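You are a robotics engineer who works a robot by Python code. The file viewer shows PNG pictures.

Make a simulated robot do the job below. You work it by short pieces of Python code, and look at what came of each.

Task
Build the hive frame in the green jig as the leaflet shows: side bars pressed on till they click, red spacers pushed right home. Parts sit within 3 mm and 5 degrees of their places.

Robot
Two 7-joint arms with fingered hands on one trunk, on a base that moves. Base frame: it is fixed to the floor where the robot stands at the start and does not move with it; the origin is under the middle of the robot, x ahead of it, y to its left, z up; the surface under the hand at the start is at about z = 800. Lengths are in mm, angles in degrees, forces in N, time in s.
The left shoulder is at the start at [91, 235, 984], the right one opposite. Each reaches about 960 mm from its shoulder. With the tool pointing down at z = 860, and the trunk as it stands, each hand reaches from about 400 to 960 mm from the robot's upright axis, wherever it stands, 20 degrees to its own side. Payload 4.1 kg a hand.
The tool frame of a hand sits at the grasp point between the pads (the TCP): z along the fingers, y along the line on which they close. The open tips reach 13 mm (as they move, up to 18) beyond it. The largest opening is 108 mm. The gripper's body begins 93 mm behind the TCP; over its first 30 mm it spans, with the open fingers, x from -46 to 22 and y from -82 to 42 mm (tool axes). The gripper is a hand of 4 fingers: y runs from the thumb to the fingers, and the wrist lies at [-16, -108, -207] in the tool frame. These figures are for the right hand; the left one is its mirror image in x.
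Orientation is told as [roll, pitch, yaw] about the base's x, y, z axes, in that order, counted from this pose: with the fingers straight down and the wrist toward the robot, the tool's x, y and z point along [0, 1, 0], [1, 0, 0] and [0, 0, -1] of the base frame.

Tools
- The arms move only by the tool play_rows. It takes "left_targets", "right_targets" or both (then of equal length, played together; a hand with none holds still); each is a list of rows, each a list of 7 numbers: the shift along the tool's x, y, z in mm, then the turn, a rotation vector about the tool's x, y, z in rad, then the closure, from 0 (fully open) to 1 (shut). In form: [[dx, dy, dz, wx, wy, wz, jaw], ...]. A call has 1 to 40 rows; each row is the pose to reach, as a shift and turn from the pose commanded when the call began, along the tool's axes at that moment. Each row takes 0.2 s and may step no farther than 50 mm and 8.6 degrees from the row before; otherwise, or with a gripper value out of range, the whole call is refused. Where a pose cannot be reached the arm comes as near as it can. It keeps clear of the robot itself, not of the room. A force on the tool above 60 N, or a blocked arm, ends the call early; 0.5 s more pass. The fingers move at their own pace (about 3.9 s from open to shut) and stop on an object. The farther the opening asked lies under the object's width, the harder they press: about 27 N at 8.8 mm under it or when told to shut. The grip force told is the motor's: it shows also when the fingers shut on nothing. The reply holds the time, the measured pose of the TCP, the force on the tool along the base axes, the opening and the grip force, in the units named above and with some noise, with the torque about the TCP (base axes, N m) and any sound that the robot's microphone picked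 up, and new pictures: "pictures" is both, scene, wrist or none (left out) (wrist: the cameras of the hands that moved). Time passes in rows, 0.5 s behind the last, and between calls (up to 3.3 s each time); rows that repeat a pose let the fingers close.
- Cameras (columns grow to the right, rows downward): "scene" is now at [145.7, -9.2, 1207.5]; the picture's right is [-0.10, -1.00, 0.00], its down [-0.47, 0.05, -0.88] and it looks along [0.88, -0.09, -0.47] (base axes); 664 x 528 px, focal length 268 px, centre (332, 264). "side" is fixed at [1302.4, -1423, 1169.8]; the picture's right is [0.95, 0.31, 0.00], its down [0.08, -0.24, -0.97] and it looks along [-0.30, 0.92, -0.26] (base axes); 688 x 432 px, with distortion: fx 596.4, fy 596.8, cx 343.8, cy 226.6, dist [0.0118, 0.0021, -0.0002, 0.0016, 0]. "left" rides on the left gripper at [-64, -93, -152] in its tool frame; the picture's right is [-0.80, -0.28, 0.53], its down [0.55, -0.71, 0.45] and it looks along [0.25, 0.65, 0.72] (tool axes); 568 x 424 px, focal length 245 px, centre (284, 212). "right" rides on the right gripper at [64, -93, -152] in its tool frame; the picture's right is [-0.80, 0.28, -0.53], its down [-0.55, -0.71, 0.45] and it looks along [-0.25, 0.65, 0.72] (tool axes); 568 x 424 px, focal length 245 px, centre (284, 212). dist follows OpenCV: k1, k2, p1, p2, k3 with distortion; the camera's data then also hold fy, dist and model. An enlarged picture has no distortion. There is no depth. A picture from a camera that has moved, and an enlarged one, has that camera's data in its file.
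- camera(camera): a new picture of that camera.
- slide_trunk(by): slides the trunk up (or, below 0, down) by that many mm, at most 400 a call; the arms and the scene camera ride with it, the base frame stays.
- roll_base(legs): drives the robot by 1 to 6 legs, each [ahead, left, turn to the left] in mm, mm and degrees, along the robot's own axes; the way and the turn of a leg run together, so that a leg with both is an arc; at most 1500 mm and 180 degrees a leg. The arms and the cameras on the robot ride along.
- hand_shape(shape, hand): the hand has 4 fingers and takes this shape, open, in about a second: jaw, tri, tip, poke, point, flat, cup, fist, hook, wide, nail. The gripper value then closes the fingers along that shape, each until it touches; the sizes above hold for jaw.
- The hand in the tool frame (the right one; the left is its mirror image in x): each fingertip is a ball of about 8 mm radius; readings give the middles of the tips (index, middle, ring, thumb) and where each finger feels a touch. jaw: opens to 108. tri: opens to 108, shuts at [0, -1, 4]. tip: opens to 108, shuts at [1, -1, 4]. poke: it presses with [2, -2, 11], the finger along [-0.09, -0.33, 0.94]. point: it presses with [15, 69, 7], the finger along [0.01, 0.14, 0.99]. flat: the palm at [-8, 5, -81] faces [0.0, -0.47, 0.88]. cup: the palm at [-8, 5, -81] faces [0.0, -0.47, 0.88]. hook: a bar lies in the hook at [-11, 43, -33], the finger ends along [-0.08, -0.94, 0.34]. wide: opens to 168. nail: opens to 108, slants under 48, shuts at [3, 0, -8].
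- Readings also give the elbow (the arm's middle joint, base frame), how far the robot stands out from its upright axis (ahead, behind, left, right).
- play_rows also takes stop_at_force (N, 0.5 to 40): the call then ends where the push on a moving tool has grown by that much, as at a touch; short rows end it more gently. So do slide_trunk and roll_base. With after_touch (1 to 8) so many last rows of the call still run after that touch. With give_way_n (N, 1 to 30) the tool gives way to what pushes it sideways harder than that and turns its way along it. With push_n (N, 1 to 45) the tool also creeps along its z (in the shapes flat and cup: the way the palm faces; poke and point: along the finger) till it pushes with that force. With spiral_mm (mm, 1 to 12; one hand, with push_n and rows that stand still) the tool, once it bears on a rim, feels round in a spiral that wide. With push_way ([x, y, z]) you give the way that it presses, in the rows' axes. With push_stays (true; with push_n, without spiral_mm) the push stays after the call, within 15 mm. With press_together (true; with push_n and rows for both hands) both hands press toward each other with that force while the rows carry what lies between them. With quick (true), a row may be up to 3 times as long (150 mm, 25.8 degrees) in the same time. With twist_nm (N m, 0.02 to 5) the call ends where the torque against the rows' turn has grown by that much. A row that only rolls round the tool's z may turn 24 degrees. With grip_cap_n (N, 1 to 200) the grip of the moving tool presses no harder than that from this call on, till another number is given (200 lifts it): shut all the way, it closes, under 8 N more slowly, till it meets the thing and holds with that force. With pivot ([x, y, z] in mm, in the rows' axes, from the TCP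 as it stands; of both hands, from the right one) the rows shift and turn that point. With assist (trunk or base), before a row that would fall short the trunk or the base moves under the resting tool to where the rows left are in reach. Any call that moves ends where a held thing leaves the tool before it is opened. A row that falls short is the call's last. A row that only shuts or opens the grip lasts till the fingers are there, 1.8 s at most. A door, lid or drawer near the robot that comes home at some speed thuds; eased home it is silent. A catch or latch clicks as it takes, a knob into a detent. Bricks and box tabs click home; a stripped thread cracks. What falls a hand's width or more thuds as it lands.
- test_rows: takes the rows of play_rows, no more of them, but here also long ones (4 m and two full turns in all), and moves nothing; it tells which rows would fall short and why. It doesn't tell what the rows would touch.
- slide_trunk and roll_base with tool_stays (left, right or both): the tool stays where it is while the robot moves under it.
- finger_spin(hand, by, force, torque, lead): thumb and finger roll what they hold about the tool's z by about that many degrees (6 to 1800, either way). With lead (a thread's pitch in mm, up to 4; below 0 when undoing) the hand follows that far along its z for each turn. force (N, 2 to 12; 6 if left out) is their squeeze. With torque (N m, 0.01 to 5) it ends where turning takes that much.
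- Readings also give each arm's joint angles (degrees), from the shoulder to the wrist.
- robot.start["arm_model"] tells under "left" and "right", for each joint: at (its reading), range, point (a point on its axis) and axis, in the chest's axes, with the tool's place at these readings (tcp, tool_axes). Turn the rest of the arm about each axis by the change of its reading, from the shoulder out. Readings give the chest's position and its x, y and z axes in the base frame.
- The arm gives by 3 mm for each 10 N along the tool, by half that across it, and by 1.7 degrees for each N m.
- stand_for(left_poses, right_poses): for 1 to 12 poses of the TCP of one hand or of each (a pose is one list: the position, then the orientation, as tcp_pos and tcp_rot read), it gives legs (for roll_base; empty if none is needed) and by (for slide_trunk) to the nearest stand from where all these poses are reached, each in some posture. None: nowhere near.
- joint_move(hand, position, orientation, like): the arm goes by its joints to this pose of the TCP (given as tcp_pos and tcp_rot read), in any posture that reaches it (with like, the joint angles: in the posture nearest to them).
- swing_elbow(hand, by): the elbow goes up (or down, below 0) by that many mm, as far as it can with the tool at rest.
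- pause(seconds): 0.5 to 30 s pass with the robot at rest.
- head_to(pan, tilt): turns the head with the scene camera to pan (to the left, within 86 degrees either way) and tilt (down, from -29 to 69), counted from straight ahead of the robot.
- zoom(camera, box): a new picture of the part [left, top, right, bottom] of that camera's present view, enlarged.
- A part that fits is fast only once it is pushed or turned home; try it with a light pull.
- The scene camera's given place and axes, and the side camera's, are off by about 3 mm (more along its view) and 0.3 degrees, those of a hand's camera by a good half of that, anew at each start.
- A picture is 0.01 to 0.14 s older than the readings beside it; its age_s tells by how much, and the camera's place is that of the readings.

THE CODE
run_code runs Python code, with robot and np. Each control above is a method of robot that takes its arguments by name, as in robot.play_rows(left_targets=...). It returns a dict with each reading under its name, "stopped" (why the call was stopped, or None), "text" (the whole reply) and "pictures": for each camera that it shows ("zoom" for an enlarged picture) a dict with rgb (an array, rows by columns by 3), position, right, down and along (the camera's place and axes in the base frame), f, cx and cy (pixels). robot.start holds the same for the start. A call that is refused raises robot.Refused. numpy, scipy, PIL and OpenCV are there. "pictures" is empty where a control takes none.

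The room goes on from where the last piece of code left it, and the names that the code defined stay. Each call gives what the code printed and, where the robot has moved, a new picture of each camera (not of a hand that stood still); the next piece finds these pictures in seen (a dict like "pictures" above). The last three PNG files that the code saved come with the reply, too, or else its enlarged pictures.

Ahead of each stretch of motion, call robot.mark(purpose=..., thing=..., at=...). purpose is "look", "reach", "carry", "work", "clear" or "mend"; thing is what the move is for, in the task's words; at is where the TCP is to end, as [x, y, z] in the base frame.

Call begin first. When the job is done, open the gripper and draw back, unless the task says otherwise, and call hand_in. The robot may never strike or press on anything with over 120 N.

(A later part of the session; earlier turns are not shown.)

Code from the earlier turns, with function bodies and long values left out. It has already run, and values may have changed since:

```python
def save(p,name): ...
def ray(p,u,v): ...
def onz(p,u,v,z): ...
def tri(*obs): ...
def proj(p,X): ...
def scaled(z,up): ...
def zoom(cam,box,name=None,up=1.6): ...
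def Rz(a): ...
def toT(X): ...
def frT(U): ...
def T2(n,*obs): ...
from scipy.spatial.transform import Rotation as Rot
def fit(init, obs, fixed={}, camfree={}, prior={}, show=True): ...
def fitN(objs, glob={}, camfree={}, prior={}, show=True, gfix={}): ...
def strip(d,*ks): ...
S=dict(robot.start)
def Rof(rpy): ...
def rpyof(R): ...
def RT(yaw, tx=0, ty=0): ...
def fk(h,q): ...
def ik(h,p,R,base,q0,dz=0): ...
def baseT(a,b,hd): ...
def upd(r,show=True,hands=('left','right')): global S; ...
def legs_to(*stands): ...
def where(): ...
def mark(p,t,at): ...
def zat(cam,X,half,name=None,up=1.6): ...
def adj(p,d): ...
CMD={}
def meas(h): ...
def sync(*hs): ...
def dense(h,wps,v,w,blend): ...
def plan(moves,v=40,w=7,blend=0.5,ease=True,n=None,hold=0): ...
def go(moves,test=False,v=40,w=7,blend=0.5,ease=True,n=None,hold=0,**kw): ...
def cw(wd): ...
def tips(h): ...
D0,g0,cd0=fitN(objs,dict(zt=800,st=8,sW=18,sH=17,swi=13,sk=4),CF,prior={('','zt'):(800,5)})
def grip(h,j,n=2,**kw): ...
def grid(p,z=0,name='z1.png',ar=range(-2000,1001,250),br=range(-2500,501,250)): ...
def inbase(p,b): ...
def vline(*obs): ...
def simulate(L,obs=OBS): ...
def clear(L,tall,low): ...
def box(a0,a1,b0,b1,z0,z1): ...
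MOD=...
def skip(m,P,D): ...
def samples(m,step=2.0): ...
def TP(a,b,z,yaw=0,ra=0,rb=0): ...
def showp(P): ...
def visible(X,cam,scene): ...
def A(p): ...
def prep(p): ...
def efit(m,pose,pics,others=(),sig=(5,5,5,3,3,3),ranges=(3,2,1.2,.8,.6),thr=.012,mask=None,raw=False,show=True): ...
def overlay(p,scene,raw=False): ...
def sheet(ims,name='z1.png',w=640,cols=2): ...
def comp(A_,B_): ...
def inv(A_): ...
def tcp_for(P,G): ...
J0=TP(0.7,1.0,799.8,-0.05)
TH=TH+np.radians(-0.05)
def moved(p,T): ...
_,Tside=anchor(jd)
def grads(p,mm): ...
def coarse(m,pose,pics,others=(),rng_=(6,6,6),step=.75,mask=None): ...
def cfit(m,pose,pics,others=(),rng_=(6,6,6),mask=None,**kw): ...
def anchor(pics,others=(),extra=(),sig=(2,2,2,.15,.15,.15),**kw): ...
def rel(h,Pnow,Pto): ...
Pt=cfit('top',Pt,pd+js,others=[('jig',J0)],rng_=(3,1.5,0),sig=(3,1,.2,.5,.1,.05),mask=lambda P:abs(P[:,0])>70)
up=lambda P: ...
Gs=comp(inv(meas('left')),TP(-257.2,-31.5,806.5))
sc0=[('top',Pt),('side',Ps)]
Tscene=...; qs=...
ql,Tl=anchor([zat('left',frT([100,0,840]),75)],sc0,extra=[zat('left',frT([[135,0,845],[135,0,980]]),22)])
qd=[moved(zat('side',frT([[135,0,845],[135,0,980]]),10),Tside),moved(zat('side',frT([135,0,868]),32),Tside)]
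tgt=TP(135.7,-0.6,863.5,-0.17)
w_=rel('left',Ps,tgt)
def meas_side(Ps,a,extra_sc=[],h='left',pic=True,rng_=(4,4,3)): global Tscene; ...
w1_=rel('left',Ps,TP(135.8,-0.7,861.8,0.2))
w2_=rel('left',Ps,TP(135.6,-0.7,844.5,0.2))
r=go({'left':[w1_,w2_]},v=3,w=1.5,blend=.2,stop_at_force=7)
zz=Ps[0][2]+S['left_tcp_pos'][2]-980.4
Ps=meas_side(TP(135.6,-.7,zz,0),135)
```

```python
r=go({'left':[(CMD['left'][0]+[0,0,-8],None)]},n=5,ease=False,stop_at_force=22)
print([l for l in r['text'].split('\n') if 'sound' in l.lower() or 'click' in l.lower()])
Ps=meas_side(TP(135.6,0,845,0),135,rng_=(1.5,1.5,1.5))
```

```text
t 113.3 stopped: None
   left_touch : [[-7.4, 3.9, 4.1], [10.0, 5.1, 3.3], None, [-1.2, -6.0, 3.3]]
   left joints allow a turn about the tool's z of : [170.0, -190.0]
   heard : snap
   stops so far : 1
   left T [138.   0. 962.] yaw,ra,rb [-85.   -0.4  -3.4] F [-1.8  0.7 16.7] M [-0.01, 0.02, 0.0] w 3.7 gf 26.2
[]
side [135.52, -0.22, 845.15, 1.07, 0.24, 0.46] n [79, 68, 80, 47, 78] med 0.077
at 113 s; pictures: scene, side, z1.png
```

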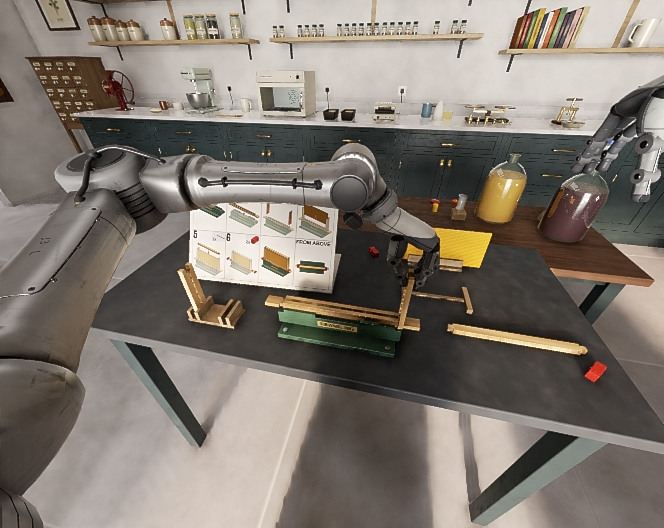

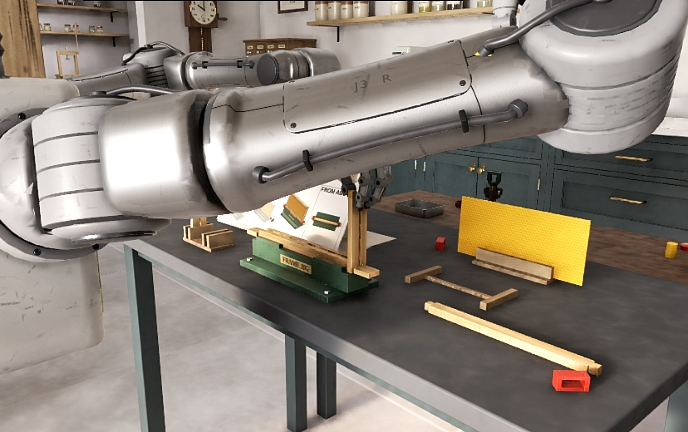

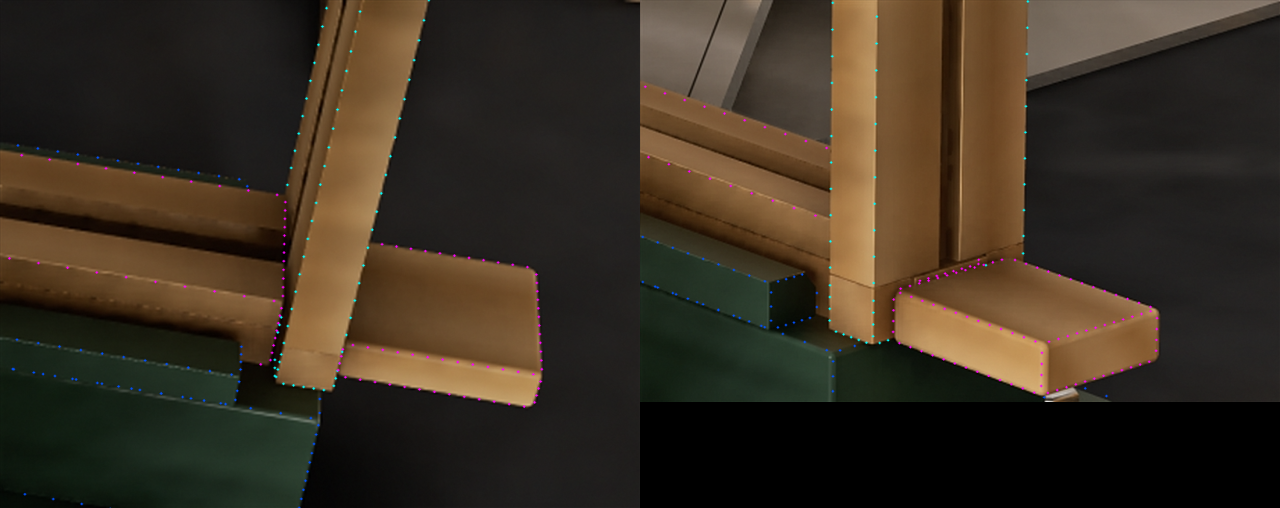

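```python
SR=Ps
mark('clear','side bar',frT([136,0,1015]))
r=go({'left':[(CMD['left'][0]+[0,0,7.5],None)]},n=2,ease=False)
r=grip('left',cw(34),n=1)
def RW(yaw,ra=0,rb=0): return Rz(TH)@Rot.from_euler('xy',[ra,rb],degrees=True).as_matrix()@Rz(-TH)@RT(yaw)
Rg=RW(-90,0,-3.5)
print('offset',(meas('left')[0]-CMD['left'][0])@Rz(TH))
pg=frT([-336.8,-31.3,926.5])
mv={'left':[(frT([135,-1,1020]),None),(frT([-338,-31.3,1000]),Rg),(frT([-337.6,-31.3,962]),Rg)]}
mark('reach','side bar',pg)
r=go(mv,blend=.35)
```

```text
t 114.3 stopped: None
   left_touch : [[-7.1, 4.3, 4.7], [9.6, 4.8, 3.3], None, [-0.5, -6.3, 3.0]]
   left joints allow a turn about the tool's z of : [170.0, -190.0]
   stops so far : 1
   left T [136.8   0.6 963.4] yaw,ra,rb [-85.1  -0.4  -3.2] F [-0.2 -0.3  2.2] M [-0.03, 0.01, -0.06] w 3.9 gf 27.5
t 115.8 stopped: None
   left_mean force : [0.04, -0.14, 1.08]
   right_mean force : [0.02, -0.11, -0.08]
   left joints allow a turn about the tool's z of : [170.0, -190.0]
   stops so far : 1
   left T [137.6   0.  960.6] yaw,ra,rb [-84.9  -0.6  -3.4] F [-0.2 -0.3 -0.5] M [-0.02, -0.0, 0.02] w 33.7 gf 0.1
   tips [[-8.0, 24.1, 4.4], [9.1, 24.8, 3.7], [27.5, 24.3, -0.1], [1.7, -26.4, 3.3]]
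offset [-0.1  2.4 -1.6]
t 120.2 stopped: None
   left joints allow a turn about the tool's z of : [120.0, -210.0]
   stops so far : 1
   left T [-338.2  -29.6  959.4] yaw,ra,rb [-89.8  -0.1  -3.8] F [ 0.1  0.8 -0.3] M [-0.01, -0.01, -0.03] w 33.4 gf 0.1
at 120 s; pictures: scene, left, side
```

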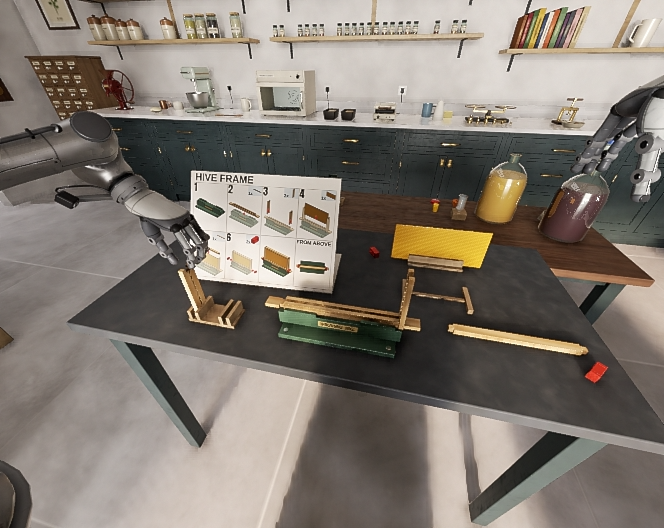

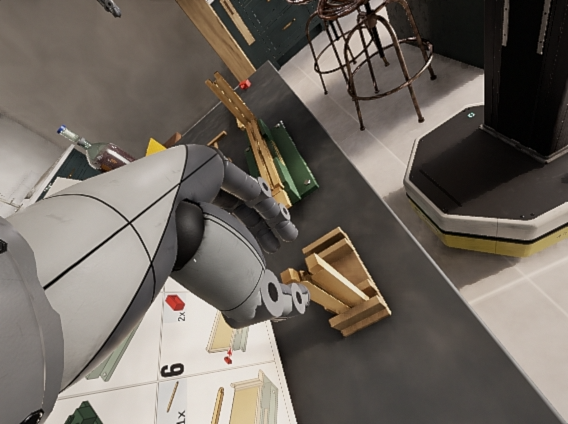

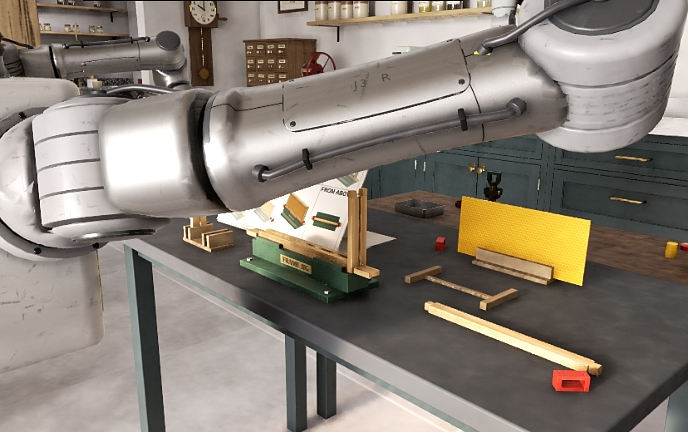

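```python
def meas_top(Pt,oth=[],rng_=(3,1.5,0)):
    global Tscene
    js,Tscene=anchor([zat('scene',frT([s*115,0,840]),62) for s in(-1,1)],[('top',Pt)]+oth,show=False)
    pd=[moved(zat('side',frT([s*125,0,850]),42),Tside) for s in(-1,1)]
    return cfit('top',Pt,pd+js,others=[('jig',J0)]+oth,rng_=rng_,sig=(3,1,.3,.5,.1,.1),mask=lambda P:abs(P[:,0])>70)
Pt=meas_top(Pt,[('side',SR)])
SR=meas_side(SR,135,h=None,pic=False,rng_=(1.5,1.5,1.5))
CMD['left']=(CMD['left'][0]+Rz(TH)@[-.3,1.9,-2.2],meas('left')[1])
pg=frT([-337.2,-31.2,925.8])
r=go({'left':[(pg,Rg,cw(24))]},v=14)
r=grip('left',1.0)
```

```text
top [0.79, -0.53, 845.13, 0.0, -0.7, -0.03] n [96, 110, 143, 100] med 0.164
side [135.43, -0.07, 845.12, 1.3, -0.06, -0.06] n [78, 65, 80, 47] med 0.071
t 121.7 stopped: None
   left joints allow a turn about the tool's z of : [130.0, -210.0]
   stops so far : 1
   left T [-338.2  -30.5  925.6] yaw,ra,rb [-90.3  -0.   -3.3] F [0.3 0.1 0.3] M [-0.05, 0.04, 0.0] w 25.4 gf 0.1
t 123.6 stopped: None
   left_mean force : [-0.33, 0.08, 0.26]
   left_touch : [[-2.4, 5.6, 3.5], [9.2, 5.6, 3.9], None, [-0.6, -4.6, 2.9]]
   right_mean force : [0.04, 0.15, 0.1]
   left joints allow a turn about the tool's z of : [130.0, -210.0]
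   stops so far : 1
   left T [-338.2  -30.5  925.8] yaw,ra,rb [-90.3   0.1  -3.3] F [-1.  -0.2  0.6] M [0.01, -0.02, -0.12] w 4.1 gf 27.0
   tips [[-3.1, 9.9, 4.4], [9.7, 9.8, 3.8], [27.8, 3.7, -0.3], [-0.6, -9.1, 2.8]]
at 124 s; pictures: scene, left, side, 245_zoom.png, 247_zoom.png, 249_zoom.png
```

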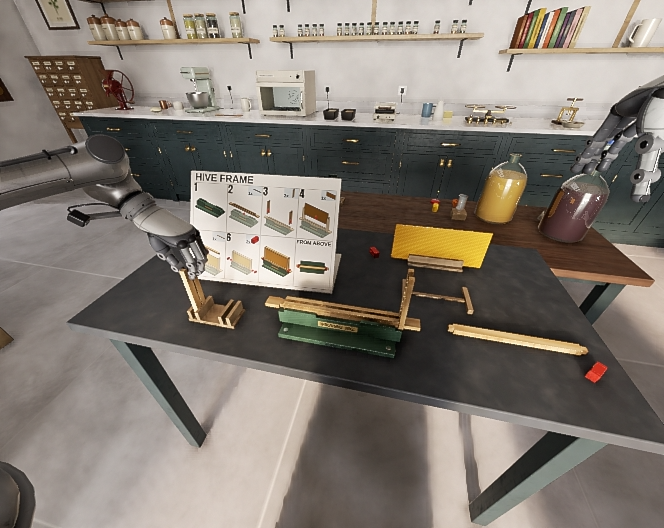

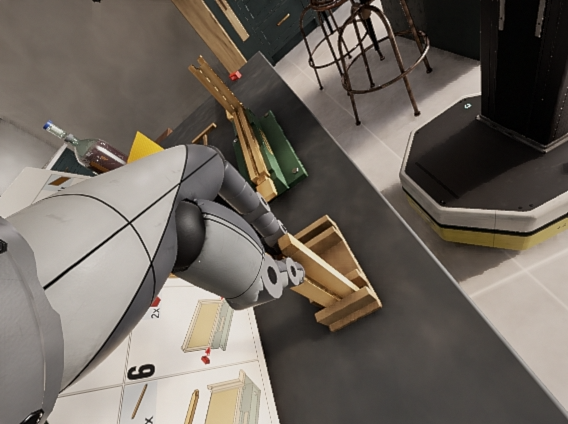

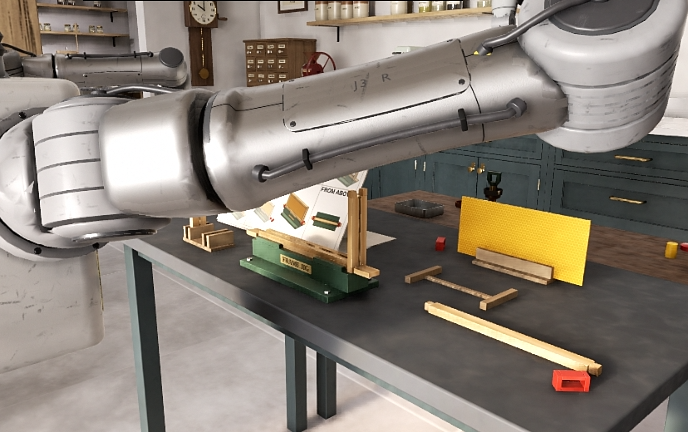

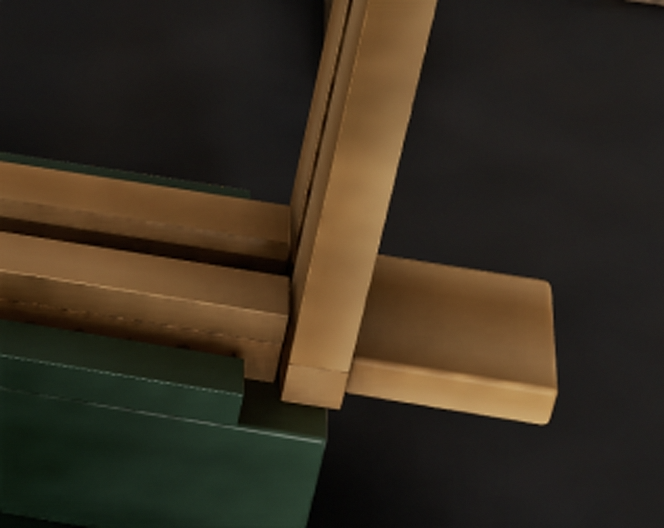

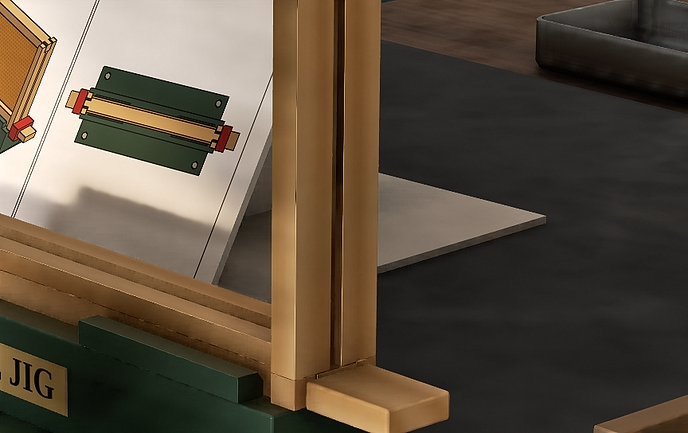

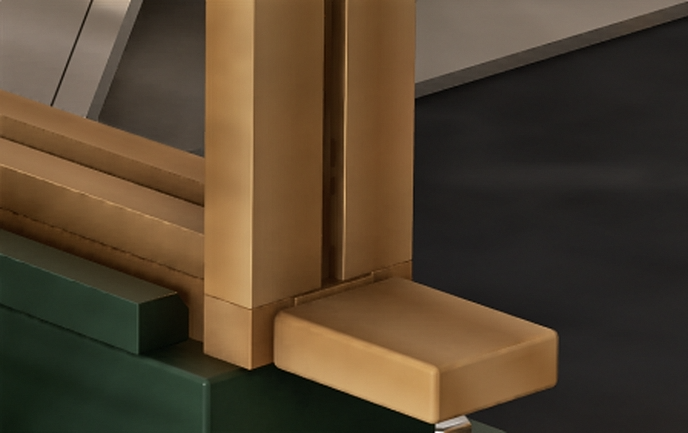

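```python
mark('mend','side bar',pg)
r=grip('left',cw(18),n=1)
r=go({'left':[(CMD['left'][0]+Rz(TH)@[1.3,-1.0,0],RW(-90,0,-2))]},n=1)
r=grip('left',cw(3),grip_cap_n=20)
```

```text
t 125.1 stopped: None
   left_mean force : [-0.12, 0.13, -0.24]
   right_mean force : [-0.22, 0.06, -0.02]
   left joints allow a turn about the tool's z of : [130.0, -210.0]
   stops so far : 1
   left T [-338.2  -30.3  925.9] yaw,ra,rb [-90.3   0.1  -3.3] F [ 0.2 -0.2 -0.3] M [-0.03, -0.01, -0.01] w 18.0 gf 0.0
   tips [[-8.6, 15.7, 3.9], [9.5, 17.3, 4.9], [28.1, 16.9, 0.3], [0.3, -17.7, 2.6]]
t 125.8 stopped: None
   left joints allow a turn about the tool's z of : [130.0, -210.0]
   stops so far : 1
   left T [-334.2  -32.8  925.5] yaw,ra,rb [-90.2  -0.2  -1.9] F [ 0.5 -0.4 -0.3] M [-0.02, 0.03, 0.0] w 18.7 gf 0.1
t 127.3 stopped: None
   left_mean force : [-0.18, 0.04, 0.07]
   left_touch : [[-9.5, 4.2, 4.3], [10.0, 4.8, 4.0], None, [-0.5, -6.1, 3.2]]
   right_mean force : [0.15, 0.05, 0.15]
   left joints allow a turn about the tool's z of : [130.0, -210.0]
   stops so far : 1
   left T [-334.3  -33.1  925.3] yaw,ra,rb [-90.2  -0.2  -2. ] F [ 0.3  0.2 -0.3] M [-0.02, 0.02, -0.02] w 5.9 gf 11.3
   tips [[-9.0, 9.7, 4.3], [10.6, 9.7, 4.0], [28.1, 5.0, 0.1], [-1.0, -10.9, 2.5]]
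at 127 s; pictures: scene, side
```

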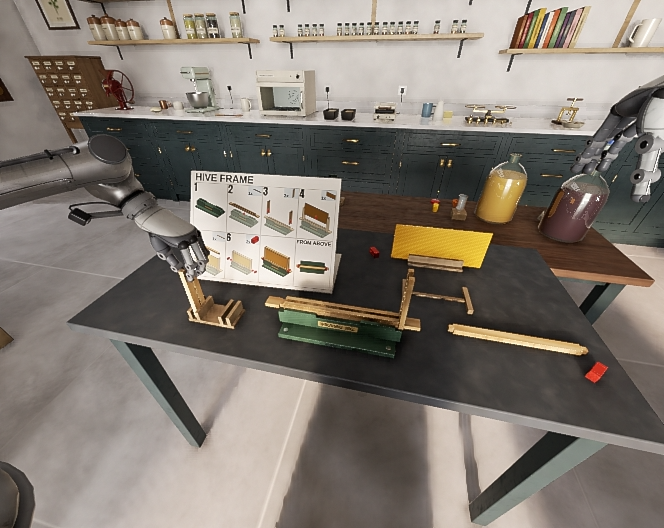

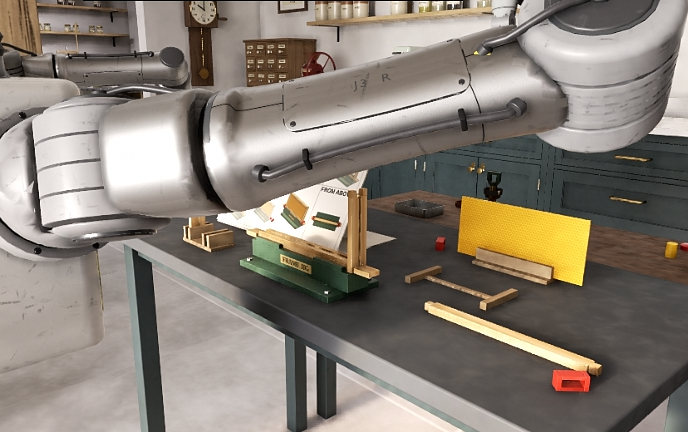

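```python
Gs=comp(inv(meas('left')),TP(-337.5,-32,806.5,0,0,1.3))
mv={'left':[(frT([-336.5,-32,1008]),RW(-90,0,-2),1.0),(frT([-160,-2,1005]),RW(-88,0,-3.3),1.0),(frT([-134,0,987]),RW(-88,0,-3.3),1.0)]}
mark('carry','side bar',frT([-134,0,963]))
r=go(mv,blend=.4)
Ps=comp(meas('left'),Gs); print(showp(Ps))
Ps=meas_side(Ps,-135,[('side',SR)],rng_=(7,6,3))
```

```text
t 129.8 stopped: None
   left_touch : [[-8.2, 4.7, 3.8], [9.9, 5.0, 4.0], None, [0.0, -5.1, 2.8]]
   left joints allow a turn about the tool's z of : [150.0, -230.0]
   stops so far : 1
   left T [-133.    -0.8  986.5] yaw,ra,rb [-88.1   0.1  -2.9] F [-0.8 -0.6 -0.2] M [-0.01, -0.02, -0.02] w 4.2 gf 20.1
[-134.39, 0.63, 867.67, 2.11, 0.18, 0.41]
side [-136.62, -1.59, 870.18, 2.15, -0.52, 1.06] n [90, 60, 59, 44, 90] med 0.089
at 130 s; pictures: scene, left, side, z1.png
```

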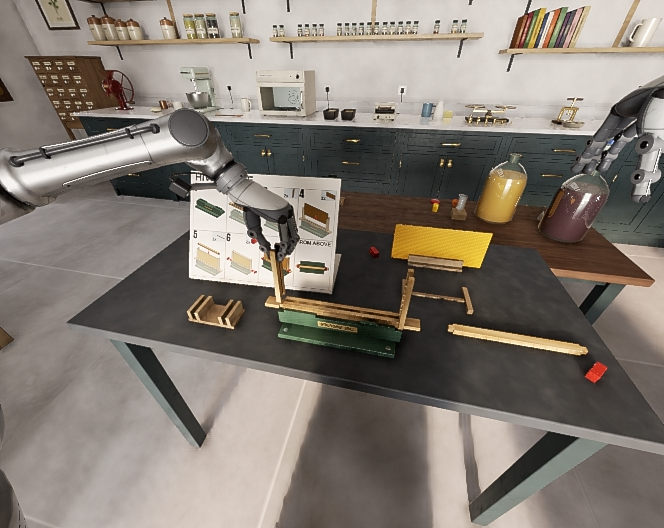

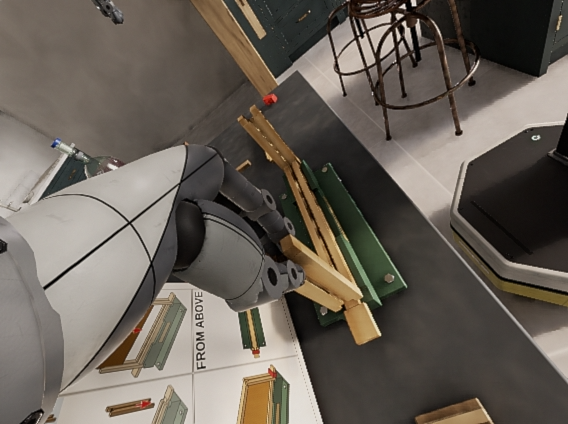

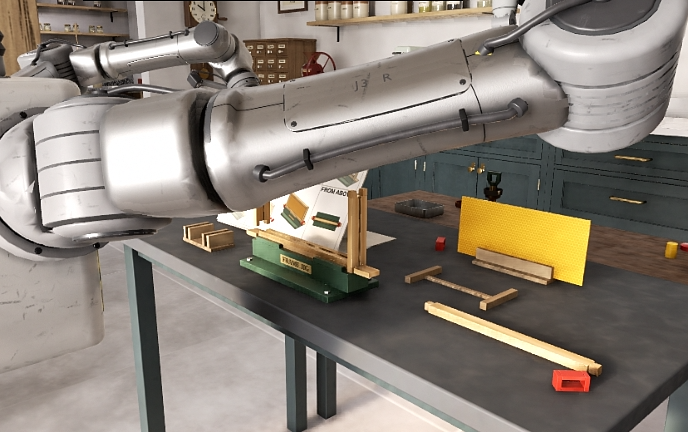

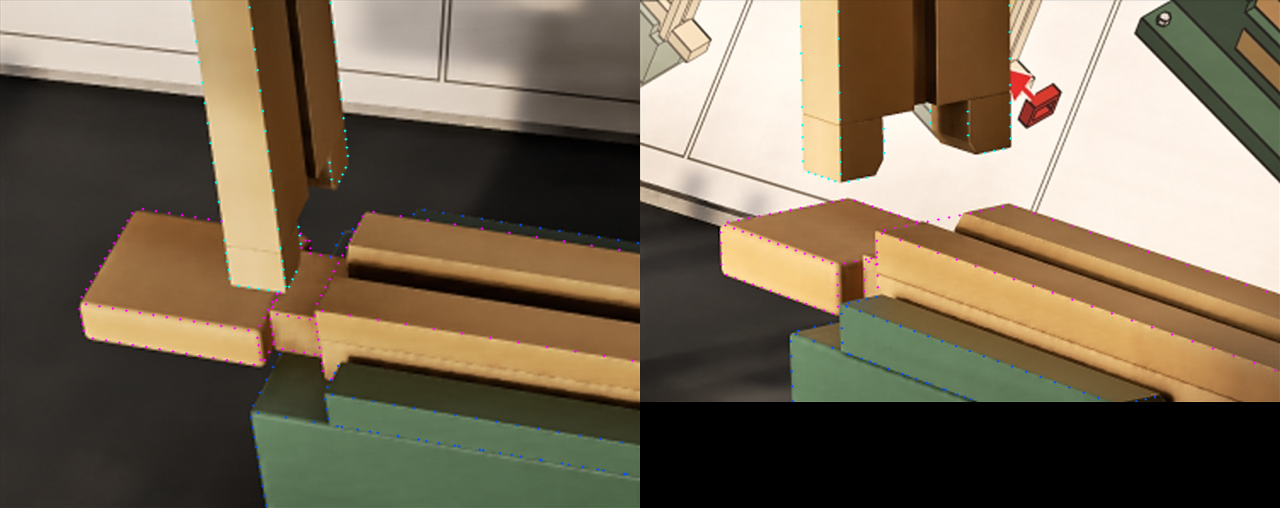

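```python
w1_=rel('left',Ps,TP(-135.1,-0.7,863,0.3)); w2_=rel('left',Ps,TP(-135.0,-0.7,856.5,0.3))
r=go({'left':[w1_,w2_]},v=4,w=1.5,blend=.2,stop_at_force=4)
Ps=meas_side(TP(-135,-.7,Ps[0][2]+S['left_tcp_pos'][2]-986.5,0.3),-135,[('side',SR)],rng_=(3,3,2))
```

```text
t 131.5 stopped: None
   left_touch : [[-7.8, 4.3, 4.6], [9.3, 4.2, 4.6], None, [0.6, -5.9, 2.7]]
   left joints allow a turn about the tool's z of : [150.0, -230.0]
   stops so far : 1
   left T [-132.9   -2.2  973.7] yaw,ra,rb [-89.9   0.5  -4. ] F [ 0.2 -0.3 -0.4] M [0.02, 0.02, -0.02] w 3.7 gf 20.2
side [-135.55, -0.47, 856.39, -0.59, 0.06, 0.22] n [87, 66, 59, 47, 88] med 0.08
at 131 s; pictures: scene, left, side, z1.png
```

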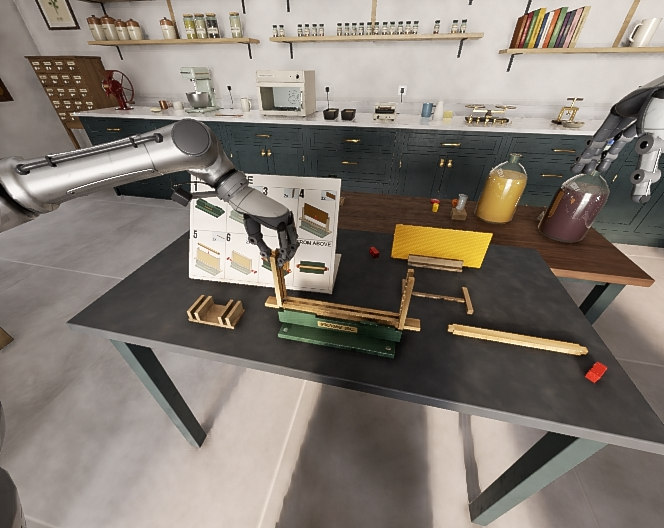

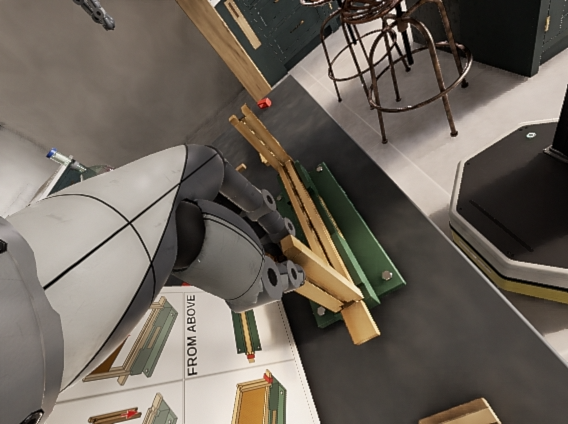

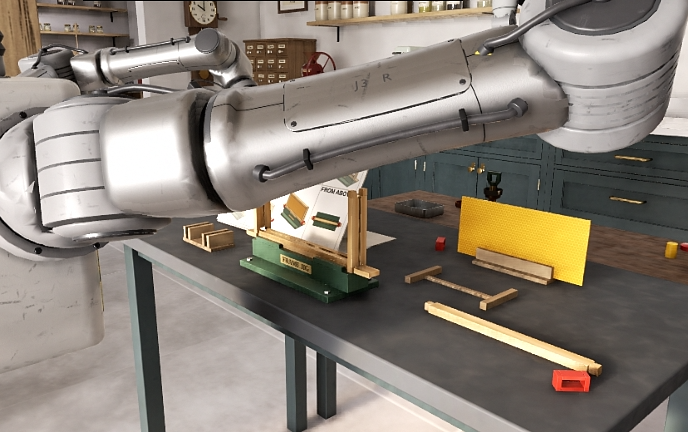

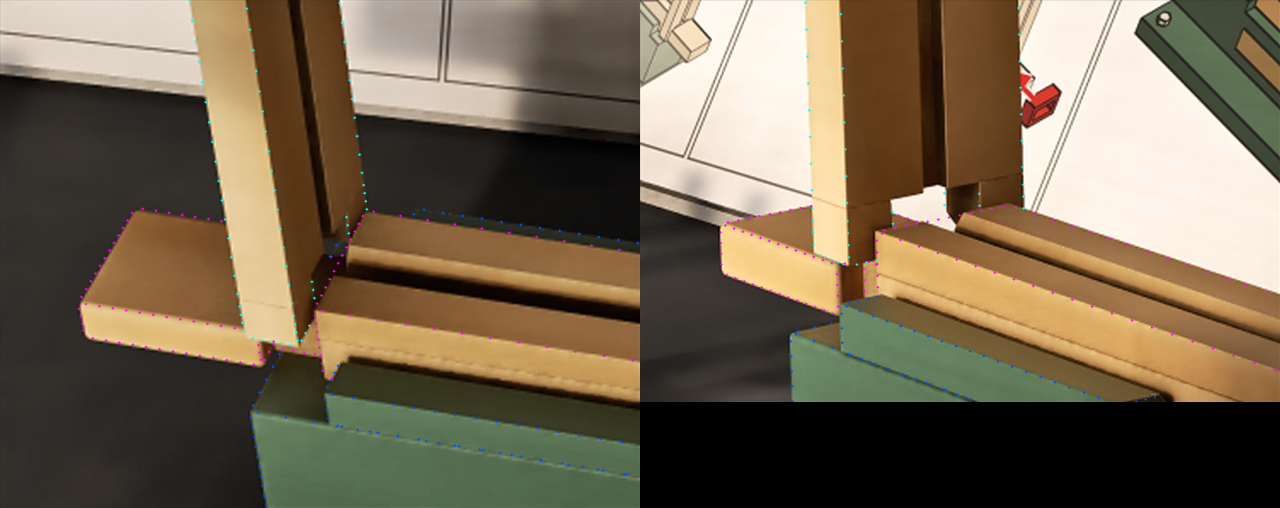

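```python
z0=S['left_tcp_pos'][2]
w1_=rel('left',Ps,TP(-134.6,-0.5,855,0)); w2_=rel('left',Ps,TP(-134.6,-0.5,844.3,0))
mark('work','side bar',w2_[0])
r=go({'left':[w1_,w2_]},v=3,w=.6,blend=.2,stop_at_force=6)
print('sank',z0-S['left_tcp_pos'][2])
if z0-S['left_tcp_pos'][2]>8.5:
    r=go({'left':[(CMD['left'][0]+[0,0,-8],None)]},n=5,ease=False,stop_at_force=22)
Ps=meas_side(TP(-134.6,-.5,max(845,Ps[0][2]+S['left_tcp_pos'][2]-z0),0),-135,[('side',SR)],rng_=(2,2,2))
```

```text
t 133.4 stopped: None
   left_touch : [[-8.5, 3.9, 4.4], [10.4, 4.0, 3.4], None, [0.0, -5.6, 2.5]]
   left joints allow a turn about the tool's z of : [150.0, -180.0]
   stops so far : 1
   left T [-132.4   -1.8  963.5] yaw,ra,rb [-89.5   0.6  -4.4] F [-0.3 -0.2  4. ] M [-0.02, 0.01, -0.02] w 4.5 gf 20.2
sank 10.200000000000045
t 134.9 stopped: None
   left_touch : [[-8.5, 5.0, 4.0], [10.3, 3.9, 2.9], None, [0.2, -5.8, 2.0]]
   left joints allow a turn about the tool's z of : [150.0, -180.0]
   heard : snap
   stops so far : 1
   left T [-131.6   -1.4  961.6] yaw,ra,rb [-89.5   0.8  -4.6] F [ 0.2  0.3 16.5] M [-0.05, 0.03, 0.05] w 5.2 gf 20.3
side [-134.41, -0.65, 845.26, 0.72, -0.21, 0.1] n [77, 63, 48, 37, 84] med 0.071
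at 135 s; pictures: scene, left, side, z1.png
```

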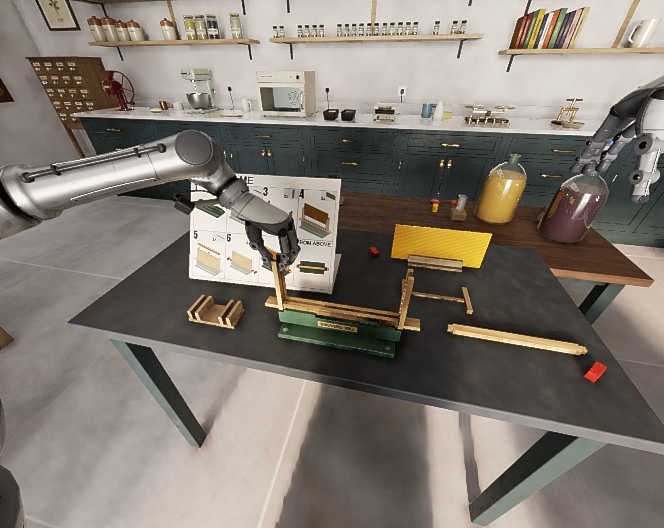

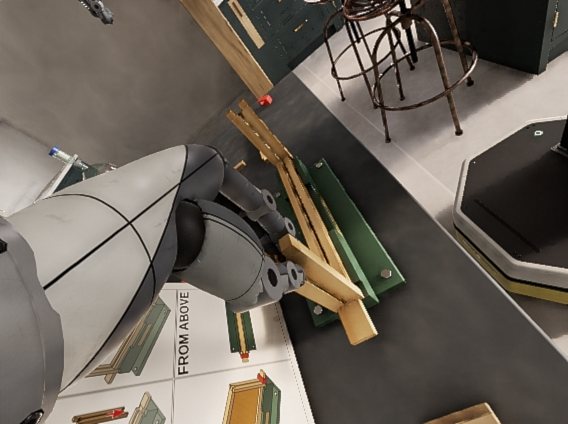

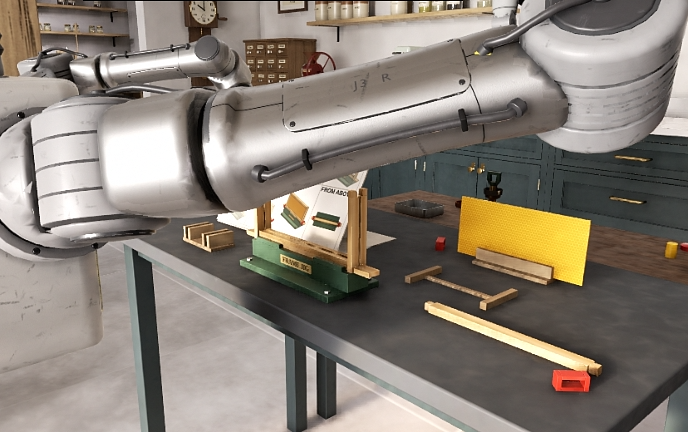

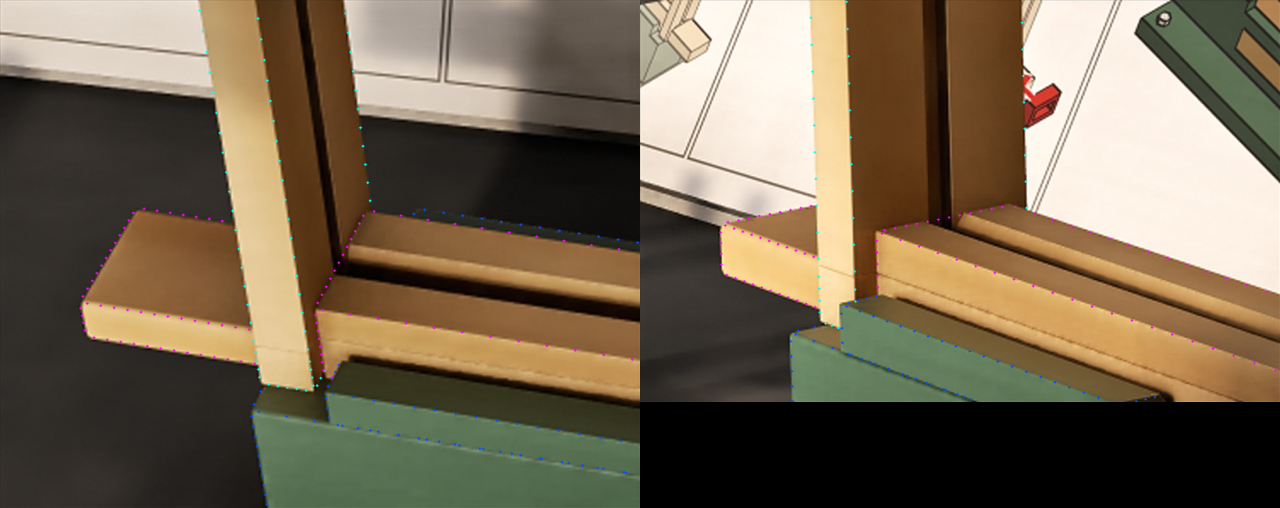

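```python
SL=Ps
def P_of(d,z): return np.array([d['x'],d['y'],z]),Rot.from_euler('xyz',[d.get('rx',0),0,d['th']],degrees=True).as_matrix()
F=P_of(D0['sheet'],805.8); BB=P_of(D0['bot'],799.8); K1=P_of(D0['sp1'],799.8); K2=P_of(D0['sp2'],799.8)
def zs(X,half): return moved(zat('scene',X,half),Tscene)
def zd(X,half): return moved(zat('side',X,half),Tside)
def at(P,*pts): return np.array(pts,float)@P[1].T+P[0]
cs=at(F,[-133,0,0],[133,0,0],[-133,0,116],[133,0,116])
fp=[zs(cs,10),zd(cs,10),zat('right',cs,10)]
F=cfit('sheet',F,fp,sig=(4,4,2,1,1,.3))
bp=[zs(at(BB,[s*120,0,6]),40) for s in(-1,1)]+[zd(at(BB,[s*120,0,6]),30) for s in(-1,1)]
BB=cfit('bot',BB,bp,rng_=(5,5,1.5),sig=(4,4,1,1,.2,.2))
k1p=[zs(at(K1,[0,0,9]),40),zd(at(K1,[0,0,9]),30),zat('right',at(K1,[0,0,9]),40)]
k2p=[zs(at(K2,[0,0,9]),50),zd(at(K2,[0,0,9]),35),zat('right',at(K2,[0,0,9]),45)]
for p in k1p: cfit('sp',K1,[p],rng_=(7,7,0),sig=(4,4,.1,2,.1,.1))
for p in k2p: cfit('sp',K2,[p],rng_=(7,7,0),sig=(4,4,.1,2,.1,.1))
sheet([overlay(p,[('sheet',F)]) for p in (fp[0],fp[2])]+[overlay(k2p[0],[('sp',K2)]),overlay(k2p[2],[('sp',K2)])],w=520)
```

```text
sheet [240.73, 312.78, 803.57, -0.0, -3.14, -0.02] n [207, 228, 156] med 0.166
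bot [389.86, 45.27, 799.12, -0.63, -0.71, -0.01] n [98, 72, 86, 57] med 0.121
sp [520.78, -12.02, 799.8, -44.03, -0.73, 0.0] n [91] med 0.076
sp [523.58, -12.76, 799.8, -44.04, -0.38, -0.01] n [90] med 0.084
sp [523.52, -14.27, 799.8, -44.03, 0.61, 0.02] n [90] med 0.106
sp [53.48, 319.49, 799.8, 31.9, 0.3, -0.01] n [90] med 0.066
sp [56.3, 322.97, 799.81, 31.91, -0.16, -0.0] n [90] med 0.094
sp [56.49, 320.17, 799.8, 31.89, 1.18, -0.01] n [91] med 0.135
at 135 s; pictures: z1.png
```

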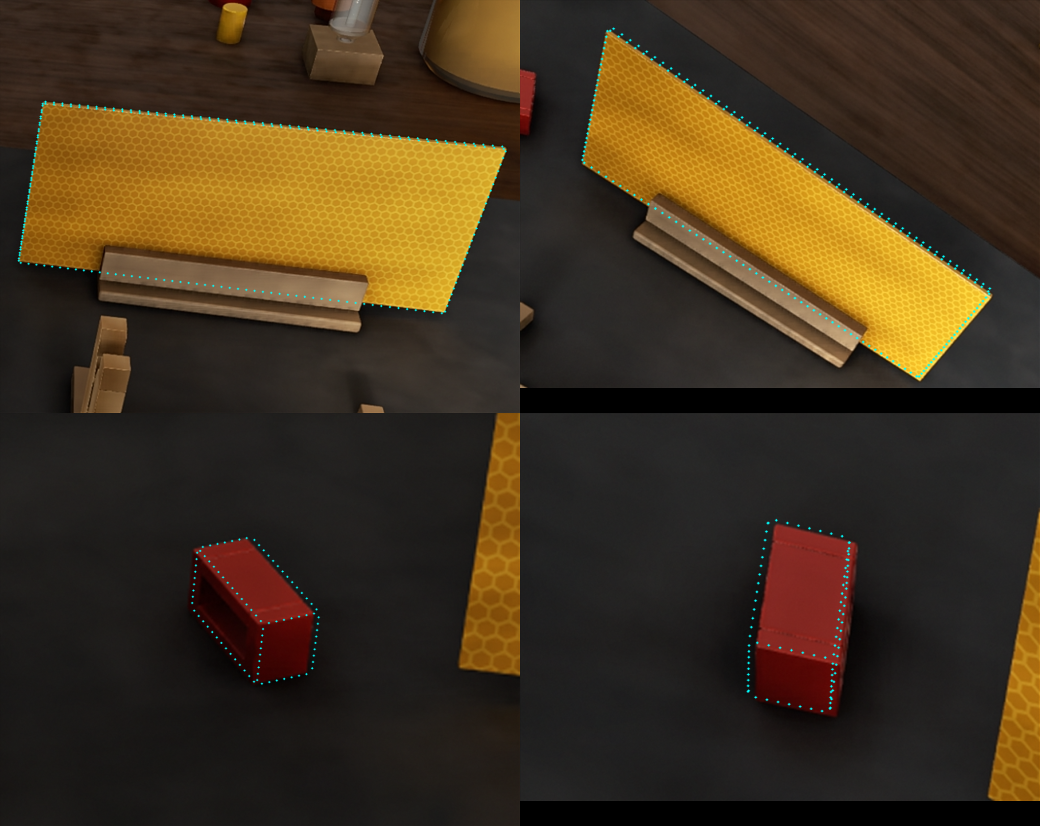

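```python
mark('clear','side bar',frT([-300,-60,1060]))
r=go({'left':[(CMD['left'][0]+[0,0,8],None)]},n=2,ease=False)
r=grip('left',cw(34),n=1)
sync()
pg=frT([237.5,318.5,906])
mv={'left':[(CMD['left'][0]+Rz(TH)@[-2,0,62],None),(frT([-290,-50,1060]),RW(-45))],
    'right':[(frT([240,316,1000]),RW(0),cw(40)),(frT([237.5,318.5,945]),RW(0),cw(30))]}
go(mv,test=True)
mark('reach','wax sheet',pg)
r=go(mv,blend=.3); print(toT(S['right_elbow']),S['right_joint angles'],toT(S['left_elbow']),S['chest position'])
```

```text
t 135.8 stopped: None
   left_touch : [[-7.8, 4.1, 3.7], [9.9, 4.7, 3.3], None, [0.6, -6.2, 3.0]]
   left joints allow a turn about the tool's z of : [150.0, -180.0]
   stops so far : 1
   left T [-133.3   -0.2  961. ] yaw,ra,rb [-89.6   0.5  -4.4] F [ 0.3 -0.9  2.7] M [-0.01, 0.01, 0.02] w 5.1 gf 19.6
t 137.9 stopped: None
   left_mean force : [0.15, -0.28, 0.8]
   right_mean force : [-0.05, 0.07, 0.04]
   left joints allow a turn about the tool's z of : [150.0, -180.0]
   stops so far : 1
   left T [-133.9   -1.   961.3] yaw,ra,rb [-89.6   0.5  -4.5] F [ 0.5 -0.2  0.3] M [0.0, 0.01, -0.01] w 33.0 gf 0.1
   tips [[-8.5, 25.3, 3.4], [10.5, 24.9, 4.4], [28.4, 24.9, 0.2], [3.2, -24.7, 2.9]]
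12 every row is in reach
left fingertips at the last pose, as now bent (base frame): [[674.0, -353.0, 1056.0], [669.0, -335.0, 1056.0], [665.0, -318.0, 1060.0], [623.0, -356.0, 1058.0]]
right fingertips at the last pose, as now bent (base frame): [[1312.0, -243.0, 944.0], [1329.0, -251.0, 944.0], [1344.0, -260.0, 948.0], [1264.0, -356.0, 945.0]]
t 141.5 stopped: None
   left joints allow a turn about the tool's z of : [170.0, -180.0]
   right joints allow a turn about the tool's z of : [40.0, -10.0]
   stops so far : 1
   left T [-288.4  -49.8 1060.8] yaw,ra,rb [-44.7  -0.1  -0. ] F [ 0.5 -0.4  0. ] M [0.03, 0.02, 0.0] w 32.8 gf 0.0
   right T [238.8 316.5 947.3] yaw,ra,rb [ 0.1 -0.   0.1] F [ 0.6 -0.   0.1] M [-0.02, 0.02, -0.01] w 30.6 gf 0.1
[ 400.5  -90.4 1099. ] [85.0, 32.6, -48.8, 38.5, -121.5, 69.0, -158.9] [-502.9 -434.  1206.8] [722.7, -979.9, 1068.5]
at 142 s; pictures: scene, right, left, side
```

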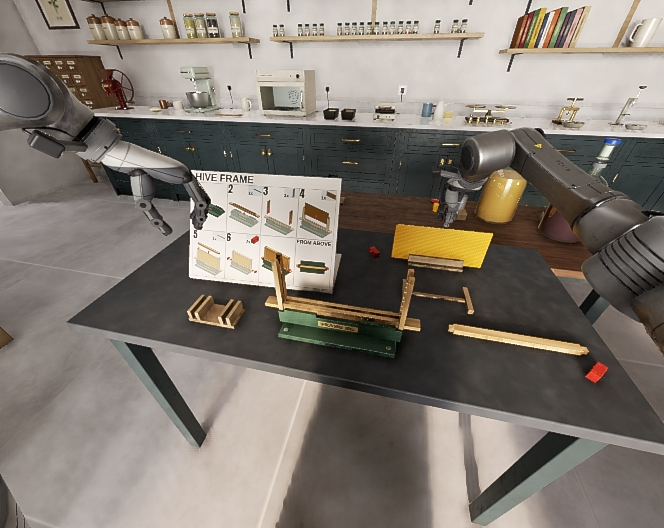

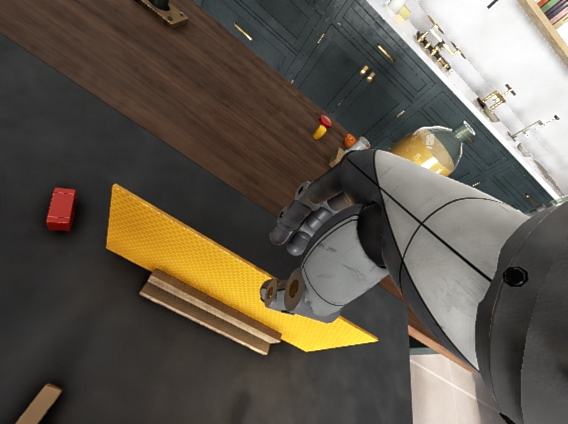

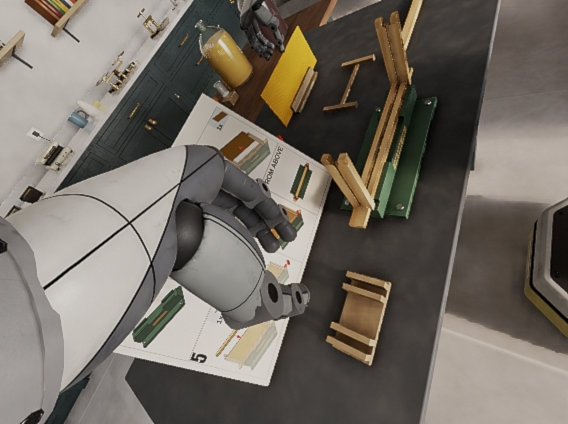

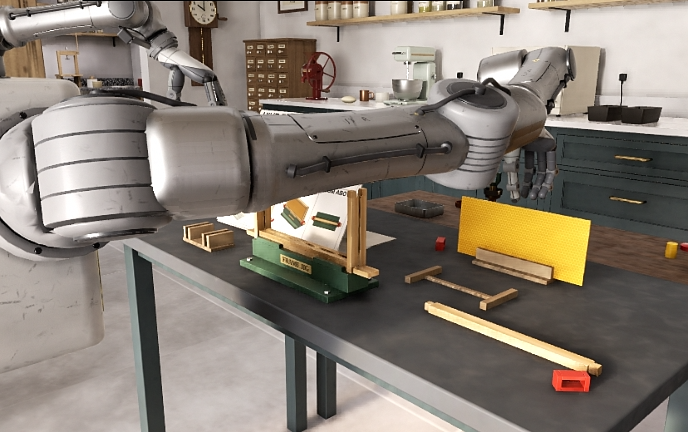

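```python
Pt=meas_top(Pt,[('side',SR),('side',SL)])
FR=[('jig',J0),('top',Pt),('side',SL),('side',SR)]
ql,Tl=anchor([zat('left',frT([s*100,0,835]),70) for s in(-1,1)],FR[1:],extra=[zat('left',at(P,[0,0,0],[0,0,138]),20) for P in(SL,SR)])
e=[zs(at(P,[0,0,0],[0,0,138]),20) for P in(SL,SR)]; d_=[zd(at(P,[0,0,0],[0,0,90]),15) for P in(SL,SR)]
SL=cfit('side',SL,[e[0],d_[0],ql[2]],others=FR[:2],rng_=(1.5,1.5,.75)); SR=cfit('side',SR,[e[1],d_[1],ql[3]],others=FR[:2],rng_=(1.5,1.5,.75))
print('tops',toT(at(SL,[0,0,127])),toT(at(SR,[0,0,127])))
fr=[zat('right',at(F,[s*133,0,0],[s*133,0,116]),25) for s in(-1,1)]
Fr=cfit('sheet',F,fr,sig=(4,4,4,1,1,.3),mask=lambda P:abs(P[:,0])>85)
g1=zs(at(SL,[0,0,128]),30); g2=zs(at(SR,[0,0,128]),30); g3=moved(zat('left',at(SR,[0,0,128]),30),Tl)
sheet([overlay(g1,[('side',SL)]),overlay(g2,[('side',SR)]),overlay(g3,[('side',SR)]),overlay(fr[0],[('sheet',Fr)])],w=560)
```

```text
top [-0.33, -0.69, 845.1, -0.02, -0.88, 0.05] n [60, 111, 68, 98] med 0.135
jig [0.02, 0.86, 799.34, 0.04, 0.03, 0.06] n [251, 239] med 0.169
side [-135.03, -0.33, 843.27, 0.53, 0.06, 0.09] n [141, 48, 149] med 0.082
side [134.9, -0.41, 843.63, 1.23, 0.31, -0.03] n [145, 79, 140] med 0.106
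tops [[-134.8   -0.5  970.3]] [[134.8  -1.1 970.6]]
sheet [240.54, 306.57, 805.94, -0.01, -2.56, -0.1] n [54, 52] med 0.062
at 142 s; pictures: z1.png
```

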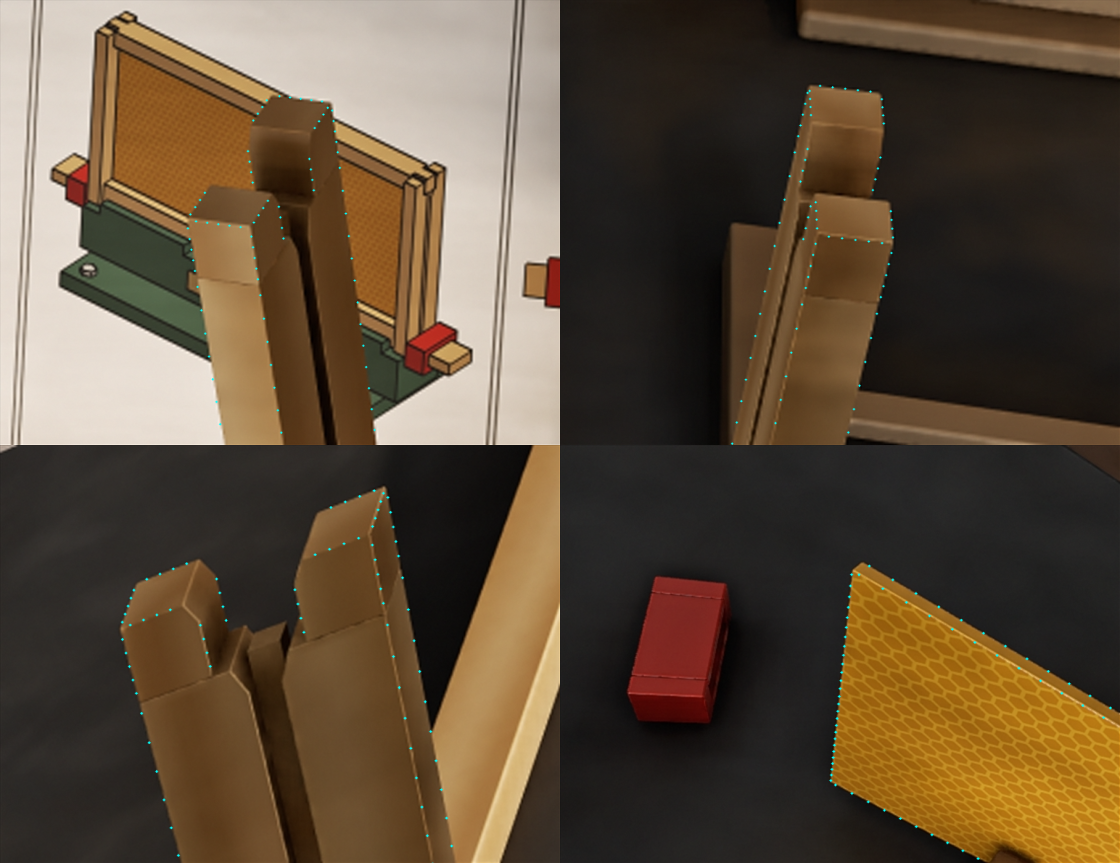

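```python
MOD['side']=[box(-5,5,-17,17,9,125.7)]+[box(-5,5,t*6.45,t*17,125.7,136.6) for t in(-1,1)]+[box(-5,5,t*8.4,t*17,0,9) for t in(-1,1)]
SL=(SL[0]+[0,0,1.7],SL[1]); SR=(SR[0]+[0,0,1.4],SR[1])
k2r=zat('right',at(K2,[0,0,9]),40)
sync('right'); pg=frT([238,315.5,905])
r=go({'right':[(pg,RW(0,1),cw(20))]},v=14,stop_at_force=4)
if not r['stopped']: r=grip('right',1.0,grip_cap_n=14)
```

```text
t 143.8 stopped: None
   right joints allow a turn about the tool's z of : [50.0, -10.0]
   stops so far : 1
   right T [238.8 315.8 904.6] yaw,ra,rb [0.  1.  0.1] F [ 0.3 -0.2 -0.9] M [-0.0, -0.01, 0.01] w 20.4 gf 0.1
t 145.7 stopped: None
   left_mean force : [-0.2, 0.25, 0.12]
   right_mean force : [0.01, -0.07, 0.25]
   right_touch : [[9.1, 0.5, 4.1], [-8.4, 0.2, 2.8], [-27.1, 1.2, 0.7], [1.3, -3.4, 3.2]]
   right joints allow a turn about the tool's z of : [50.0, -10.0]
   stops so far : 1
   right T [238.3 316.1 905.2] yaw,ra,rb [0.1 0.9 0.2] F [ 0.  -0.4 -0.4] M [-0.01, -0.03, 0.08] w 0.1 gf 13.5
   tips [[8.2, 6.5, 3.9], [-8.6, 5.8, 3.2], [-27.1, 6.0, 1.4], [1.1, -7.5, 2.8]]
at 146 s; pictures: scene, right, side, 378_zoom.png
```

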